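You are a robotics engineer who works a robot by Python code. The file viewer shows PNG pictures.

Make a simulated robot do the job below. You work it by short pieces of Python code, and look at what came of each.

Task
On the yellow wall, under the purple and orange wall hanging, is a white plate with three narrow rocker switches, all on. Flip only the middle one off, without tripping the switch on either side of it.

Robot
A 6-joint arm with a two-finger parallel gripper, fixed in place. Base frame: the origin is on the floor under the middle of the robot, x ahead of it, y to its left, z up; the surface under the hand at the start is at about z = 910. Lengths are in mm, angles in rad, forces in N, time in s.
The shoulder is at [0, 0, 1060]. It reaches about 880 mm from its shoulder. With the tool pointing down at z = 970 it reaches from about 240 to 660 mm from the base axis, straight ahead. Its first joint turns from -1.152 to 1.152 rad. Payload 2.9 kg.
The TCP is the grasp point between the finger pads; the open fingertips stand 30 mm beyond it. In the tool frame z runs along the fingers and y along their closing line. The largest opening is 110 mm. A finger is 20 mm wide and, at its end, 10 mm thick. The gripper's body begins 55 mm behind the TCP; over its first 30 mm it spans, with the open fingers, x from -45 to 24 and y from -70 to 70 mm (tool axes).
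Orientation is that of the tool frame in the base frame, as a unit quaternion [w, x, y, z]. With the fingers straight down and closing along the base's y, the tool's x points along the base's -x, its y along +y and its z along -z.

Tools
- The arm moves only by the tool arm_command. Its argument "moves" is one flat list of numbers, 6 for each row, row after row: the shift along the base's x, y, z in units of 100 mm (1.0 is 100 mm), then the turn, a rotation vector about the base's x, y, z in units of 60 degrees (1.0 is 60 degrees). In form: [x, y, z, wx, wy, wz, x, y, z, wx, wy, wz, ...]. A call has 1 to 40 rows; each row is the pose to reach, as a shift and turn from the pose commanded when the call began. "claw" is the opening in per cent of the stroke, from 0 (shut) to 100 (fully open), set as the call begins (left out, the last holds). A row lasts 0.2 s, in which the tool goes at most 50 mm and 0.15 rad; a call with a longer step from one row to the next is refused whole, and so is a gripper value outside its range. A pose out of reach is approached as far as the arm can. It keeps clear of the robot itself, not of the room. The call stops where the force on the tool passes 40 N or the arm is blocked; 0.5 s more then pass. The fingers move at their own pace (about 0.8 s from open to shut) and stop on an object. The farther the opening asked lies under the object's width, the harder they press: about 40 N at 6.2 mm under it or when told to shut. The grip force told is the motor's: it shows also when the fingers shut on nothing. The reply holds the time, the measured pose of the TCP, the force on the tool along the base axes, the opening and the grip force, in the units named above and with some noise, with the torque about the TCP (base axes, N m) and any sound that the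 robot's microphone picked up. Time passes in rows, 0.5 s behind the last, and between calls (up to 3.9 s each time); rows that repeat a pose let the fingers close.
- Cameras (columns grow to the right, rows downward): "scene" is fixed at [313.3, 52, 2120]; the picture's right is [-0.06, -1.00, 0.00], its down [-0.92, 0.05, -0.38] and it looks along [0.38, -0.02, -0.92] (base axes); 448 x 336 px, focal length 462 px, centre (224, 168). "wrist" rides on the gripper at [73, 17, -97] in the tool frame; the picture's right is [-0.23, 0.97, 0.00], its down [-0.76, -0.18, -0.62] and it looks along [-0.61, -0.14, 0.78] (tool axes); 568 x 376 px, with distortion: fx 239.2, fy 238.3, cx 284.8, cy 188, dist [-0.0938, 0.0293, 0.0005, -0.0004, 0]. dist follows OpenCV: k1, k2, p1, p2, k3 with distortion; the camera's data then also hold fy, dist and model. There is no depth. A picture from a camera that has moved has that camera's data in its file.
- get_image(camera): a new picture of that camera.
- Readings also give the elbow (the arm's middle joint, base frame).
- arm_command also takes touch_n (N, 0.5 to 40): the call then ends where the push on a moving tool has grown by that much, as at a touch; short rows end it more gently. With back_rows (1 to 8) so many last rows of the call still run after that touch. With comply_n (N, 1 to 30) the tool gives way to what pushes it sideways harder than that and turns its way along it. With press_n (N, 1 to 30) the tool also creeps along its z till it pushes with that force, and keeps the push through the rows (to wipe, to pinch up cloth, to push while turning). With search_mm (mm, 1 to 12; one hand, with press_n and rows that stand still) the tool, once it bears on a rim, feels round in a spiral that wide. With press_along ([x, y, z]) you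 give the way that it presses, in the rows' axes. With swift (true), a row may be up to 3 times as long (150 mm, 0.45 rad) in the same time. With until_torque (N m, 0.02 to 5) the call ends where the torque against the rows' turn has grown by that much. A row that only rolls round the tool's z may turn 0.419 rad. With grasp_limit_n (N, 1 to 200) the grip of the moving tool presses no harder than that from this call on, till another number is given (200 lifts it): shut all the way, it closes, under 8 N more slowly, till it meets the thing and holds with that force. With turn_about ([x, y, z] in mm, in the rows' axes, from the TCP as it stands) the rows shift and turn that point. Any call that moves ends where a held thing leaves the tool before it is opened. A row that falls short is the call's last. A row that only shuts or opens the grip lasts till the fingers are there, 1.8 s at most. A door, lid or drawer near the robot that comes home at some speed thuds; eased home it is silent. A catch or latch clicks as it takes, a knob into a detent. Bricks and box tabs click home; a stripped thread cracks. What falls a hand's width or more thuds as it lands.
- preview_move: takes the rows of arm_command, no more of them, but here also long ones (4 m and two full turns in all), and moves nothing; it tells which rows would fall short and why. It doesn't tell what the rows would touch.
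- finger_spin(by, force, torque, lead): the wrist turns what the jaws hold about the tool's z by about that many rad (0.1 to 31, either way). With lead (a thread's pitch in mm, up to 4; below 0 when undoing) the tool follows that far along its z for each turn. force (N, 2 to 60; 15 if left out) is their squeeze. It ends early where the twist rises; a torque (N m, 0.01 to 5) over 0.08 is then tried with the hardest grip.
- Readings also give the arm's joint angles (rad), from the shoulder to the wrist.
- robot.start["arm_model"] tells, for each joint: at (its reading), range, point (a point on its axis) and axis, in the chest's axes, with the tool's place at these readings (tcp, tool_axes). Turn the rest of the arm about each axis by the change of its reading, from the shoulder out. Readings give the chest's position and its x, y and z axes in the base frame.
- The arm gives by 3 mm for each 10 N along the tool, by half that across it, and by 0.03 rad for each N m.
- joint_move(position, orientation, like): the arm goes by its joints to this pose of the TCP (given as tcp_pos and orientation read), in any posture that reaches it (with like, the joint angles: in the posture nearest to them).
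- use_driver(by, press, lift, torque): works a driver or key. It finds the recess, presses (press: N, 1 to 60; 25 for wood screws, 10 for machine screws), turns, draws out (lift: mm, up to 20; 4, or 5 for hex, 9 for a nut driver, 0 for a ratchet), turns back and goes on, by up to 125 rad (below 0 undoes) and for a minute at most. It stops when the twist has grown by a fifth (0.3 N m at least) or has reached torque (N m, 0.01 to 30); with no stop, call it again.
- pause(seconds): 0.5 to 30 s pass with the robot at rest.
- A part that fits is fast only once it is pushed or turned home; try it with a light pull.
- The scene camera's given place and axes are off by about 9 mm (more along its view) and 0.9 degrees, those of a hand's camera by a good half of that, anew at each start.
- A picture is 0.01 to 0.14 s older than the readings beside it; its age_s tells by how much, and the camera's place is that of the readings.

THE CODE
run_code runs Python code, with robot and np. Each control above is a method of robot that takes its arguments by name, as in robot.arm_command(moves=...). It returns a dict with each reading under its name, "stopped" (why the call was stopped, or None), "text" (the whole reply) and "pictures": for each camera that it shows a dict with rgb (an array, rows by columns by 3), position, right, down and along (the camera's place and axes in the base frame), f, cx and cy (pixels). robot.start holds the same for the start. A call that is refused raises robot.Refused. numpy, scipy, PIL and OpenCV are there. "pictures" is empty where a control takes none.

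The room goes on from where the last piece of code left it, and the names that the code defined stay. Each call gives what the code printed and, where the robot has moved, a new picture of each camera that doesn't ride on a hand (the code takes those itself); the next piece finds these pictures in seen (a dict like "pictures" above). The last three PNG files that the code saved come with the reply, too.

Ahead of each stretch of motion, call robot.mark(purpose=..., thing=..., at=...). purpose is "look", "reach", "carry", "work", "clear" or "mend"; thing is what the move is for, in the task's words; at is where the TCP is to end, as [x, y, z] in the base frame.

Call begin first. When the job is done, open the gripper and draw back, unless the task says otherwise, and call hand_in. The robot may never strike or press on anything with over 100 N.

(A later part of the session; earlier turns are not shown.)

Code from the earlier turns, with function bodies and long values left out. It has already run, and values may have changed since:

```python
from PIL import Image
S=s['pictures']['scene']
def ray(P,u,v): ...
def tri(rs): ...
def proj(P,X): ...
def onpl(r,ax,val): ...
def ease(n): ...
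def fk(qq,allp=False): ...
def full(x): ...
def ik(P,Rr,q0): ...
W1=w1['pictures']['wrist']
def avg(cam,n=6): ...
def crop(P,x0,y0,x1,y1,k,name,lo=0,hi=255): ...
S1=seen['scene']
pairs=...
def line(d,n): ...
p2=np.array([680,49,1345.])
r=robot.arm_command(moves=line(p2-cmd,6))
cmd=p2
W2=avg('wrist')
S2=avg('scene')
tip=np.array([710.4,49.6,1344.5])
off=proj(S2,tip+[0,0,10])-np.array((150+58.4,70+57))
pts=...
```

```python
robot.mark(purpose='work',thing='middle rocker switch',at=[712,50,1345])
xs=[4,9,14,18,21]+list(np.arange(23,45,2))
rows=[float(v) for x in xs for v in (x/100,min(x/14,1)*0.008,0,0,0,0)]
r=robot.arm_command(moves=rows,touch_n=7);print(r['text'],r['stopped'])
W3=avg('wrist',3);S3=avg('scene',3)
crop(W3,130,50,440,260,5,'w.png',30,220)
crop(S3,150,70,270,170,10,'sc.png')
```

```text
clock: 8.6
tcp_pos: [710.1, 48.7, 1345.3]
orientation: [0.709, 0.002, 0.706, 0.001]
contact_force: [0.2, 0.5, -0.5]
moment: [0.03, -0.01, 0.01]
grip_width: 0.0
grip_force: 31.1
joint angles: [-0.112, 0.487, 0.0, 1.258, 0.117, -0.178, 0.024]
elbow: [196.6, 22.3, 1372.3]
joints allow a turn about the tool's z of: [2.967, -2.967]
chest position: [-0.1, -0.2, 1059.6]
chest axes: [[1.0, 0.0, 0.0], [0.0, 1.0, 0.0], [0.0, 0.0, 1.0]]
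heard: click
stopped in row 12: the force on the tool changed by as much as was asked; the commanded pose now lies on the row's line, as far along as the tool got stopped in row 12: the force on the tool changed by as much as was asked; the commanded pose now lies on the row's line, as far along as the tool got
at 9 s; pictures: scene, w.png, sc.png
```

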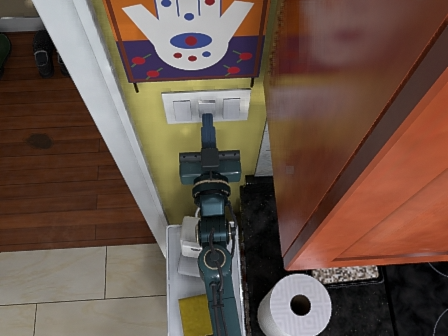

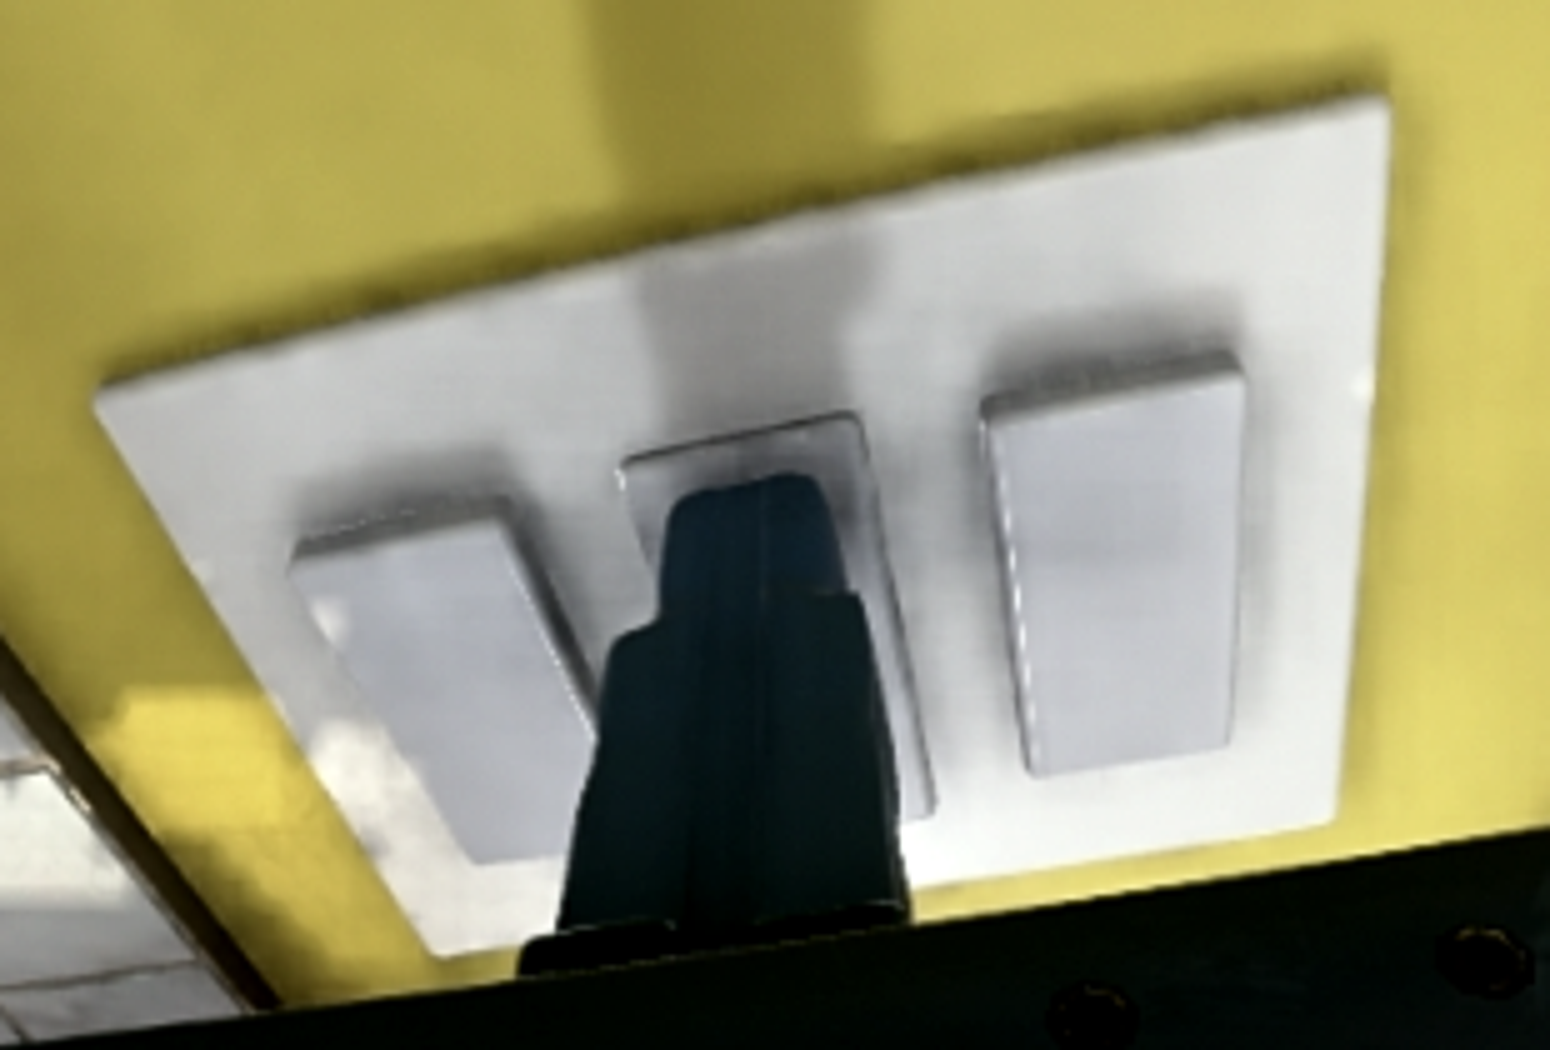

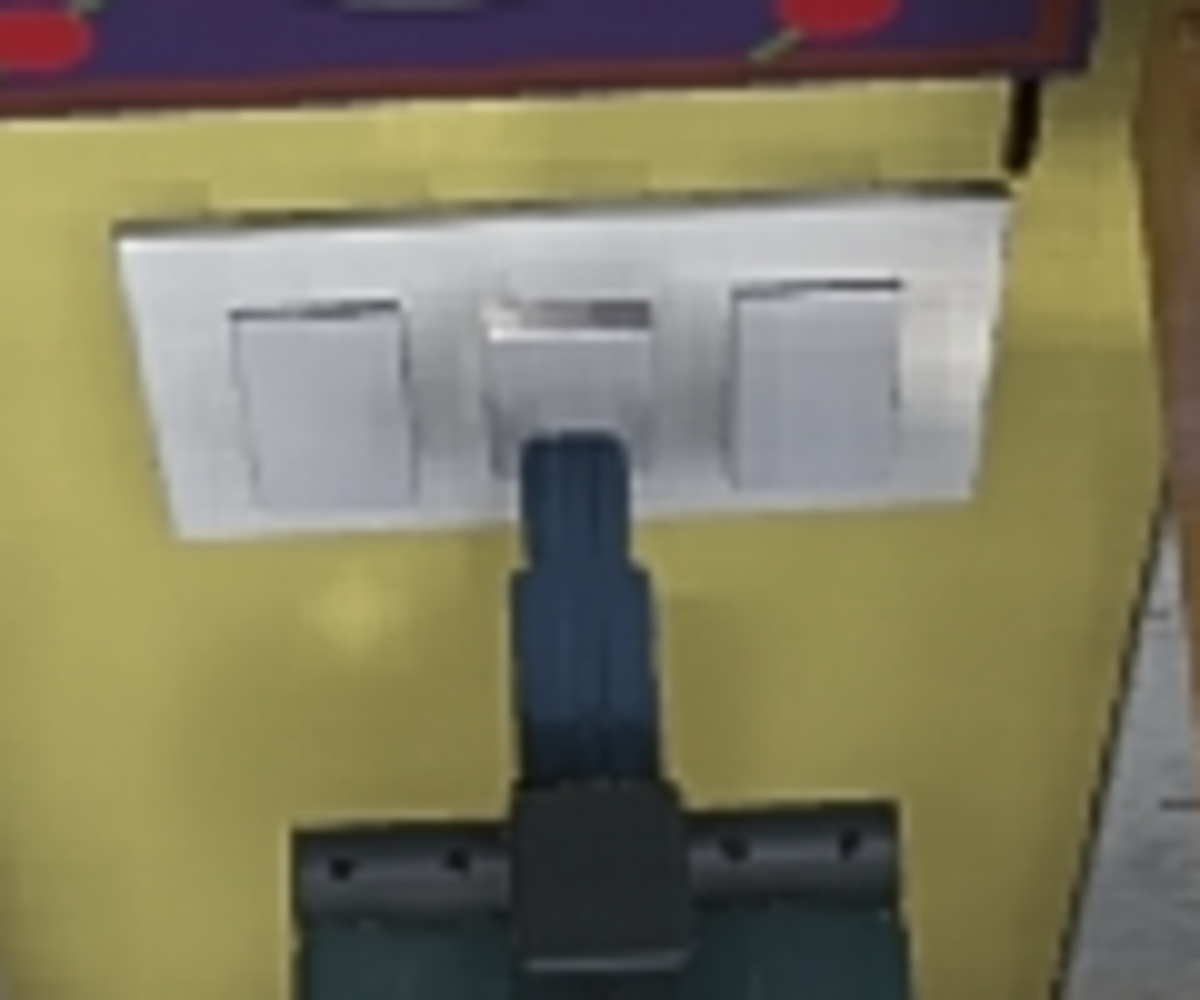

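```python
robot.mark(purpose='clear',thing='middle rocker switch',at=[590,50,1345])
r=robot.arm_command(moves=[-.08,0,0,0,0,0,-.22,0,0,0,0,0,-.35,0,0,0,0,0]);print(r['tcp_pos'],r['stopped'])
if r['tcp_pos'][0]<685:
    r=robot.arm_command(moves=line([-85,0,0],6),claw=100);print(r['text'])
W4=avg('wrist',3);S4=avg('scene',3)
crop(W4,170,35,380,195,7,'w.png',30,220)
crop(S4,150,70,270,145,10,'sc.png')
Image.fromarray(np.hstack([S['rgb'],S4['rgb']])).resize((1792,672),Image.LANCZOS).save('s.png')
```

```text
[673.3, 52.2, 1344.6] None
clock: 11.1
tcp_pos: [587.5, 50.7, 1345.2]
orientation: [0.707, 0.001, 0.707, 0.001]
contact_force: [0.9, 0.7, -0.6]
moment: [-0.02, -0.04, -0.03]
grip_width: 110.1
grip_force: 0.0
joint angles: [-0.154, 0.157, 0.0, 1.744, 0.162, -0.326, 0.056]
elbow: [86.4, 11.5, 1418.1]
joints allow a turn about the tool's z of: [2.967, -2.967]
chest position: [-0.1, -0.2, 1059.6]
chest axes: [[1.0, 0.0, 0.0], [0.0, 1.0, 0.0], [0.0, 0.0, 1.0]]
at 11 s; pictures: scene, w.png, sc.png, s.png
```

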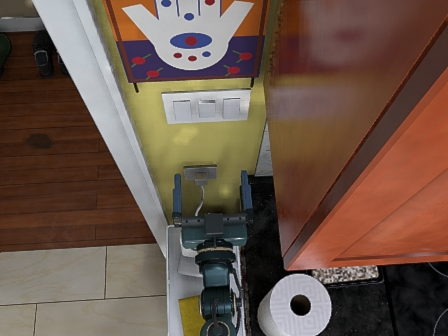

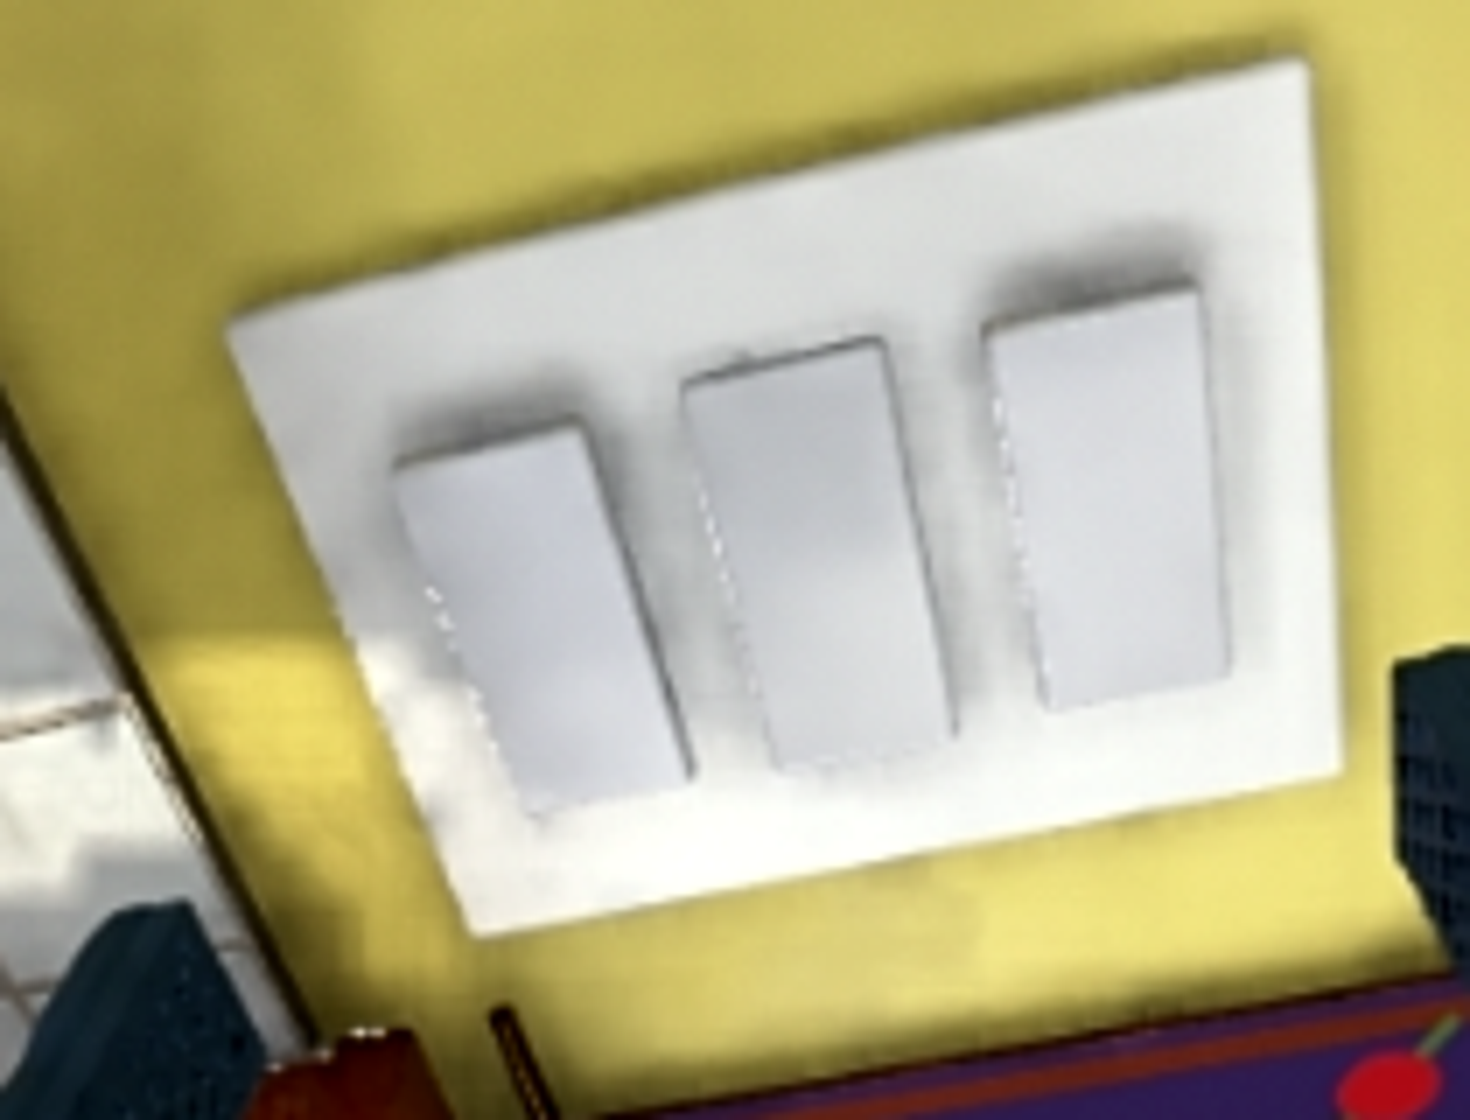

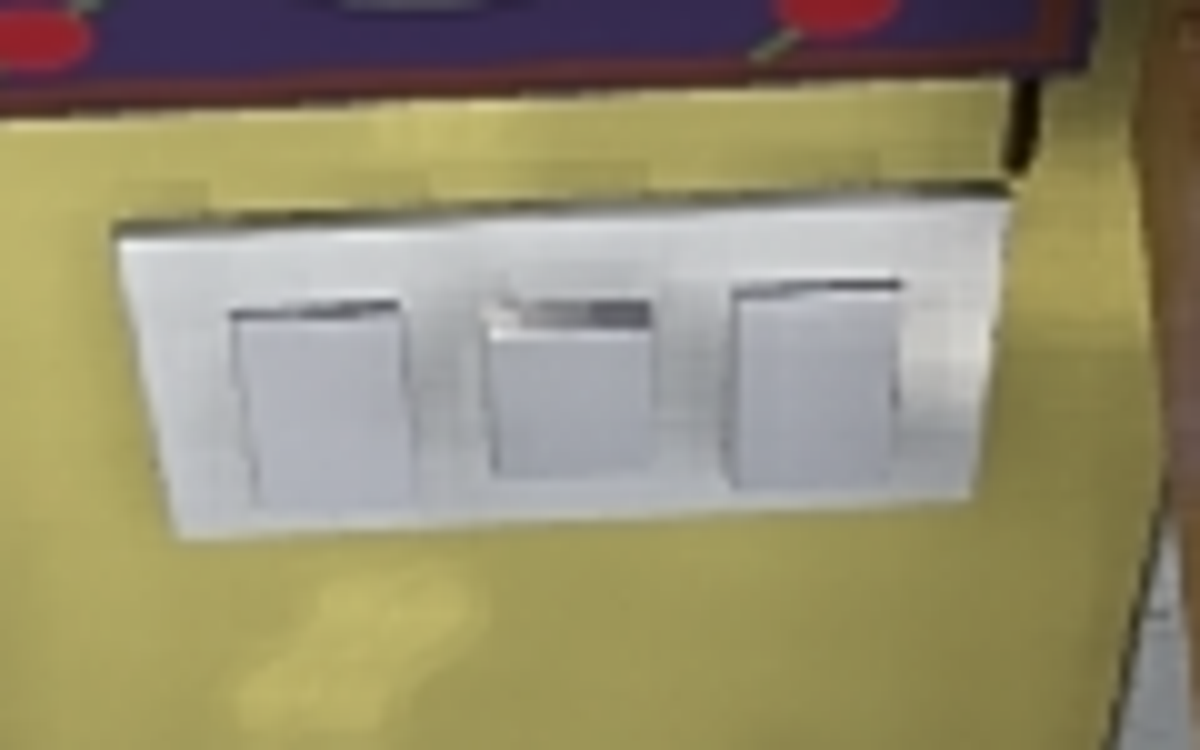

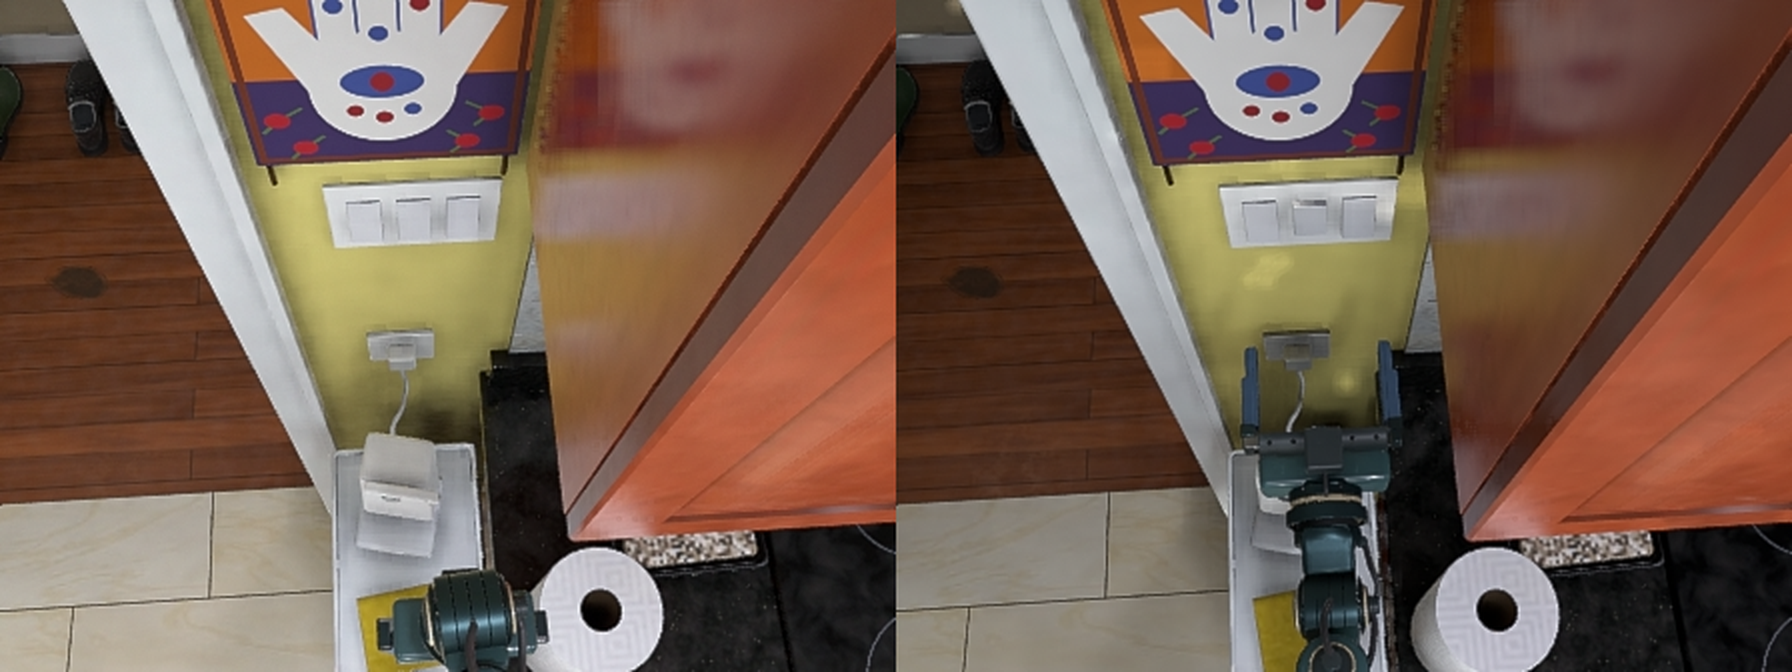

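Request:
hand_in()

```text
Handed in.
```

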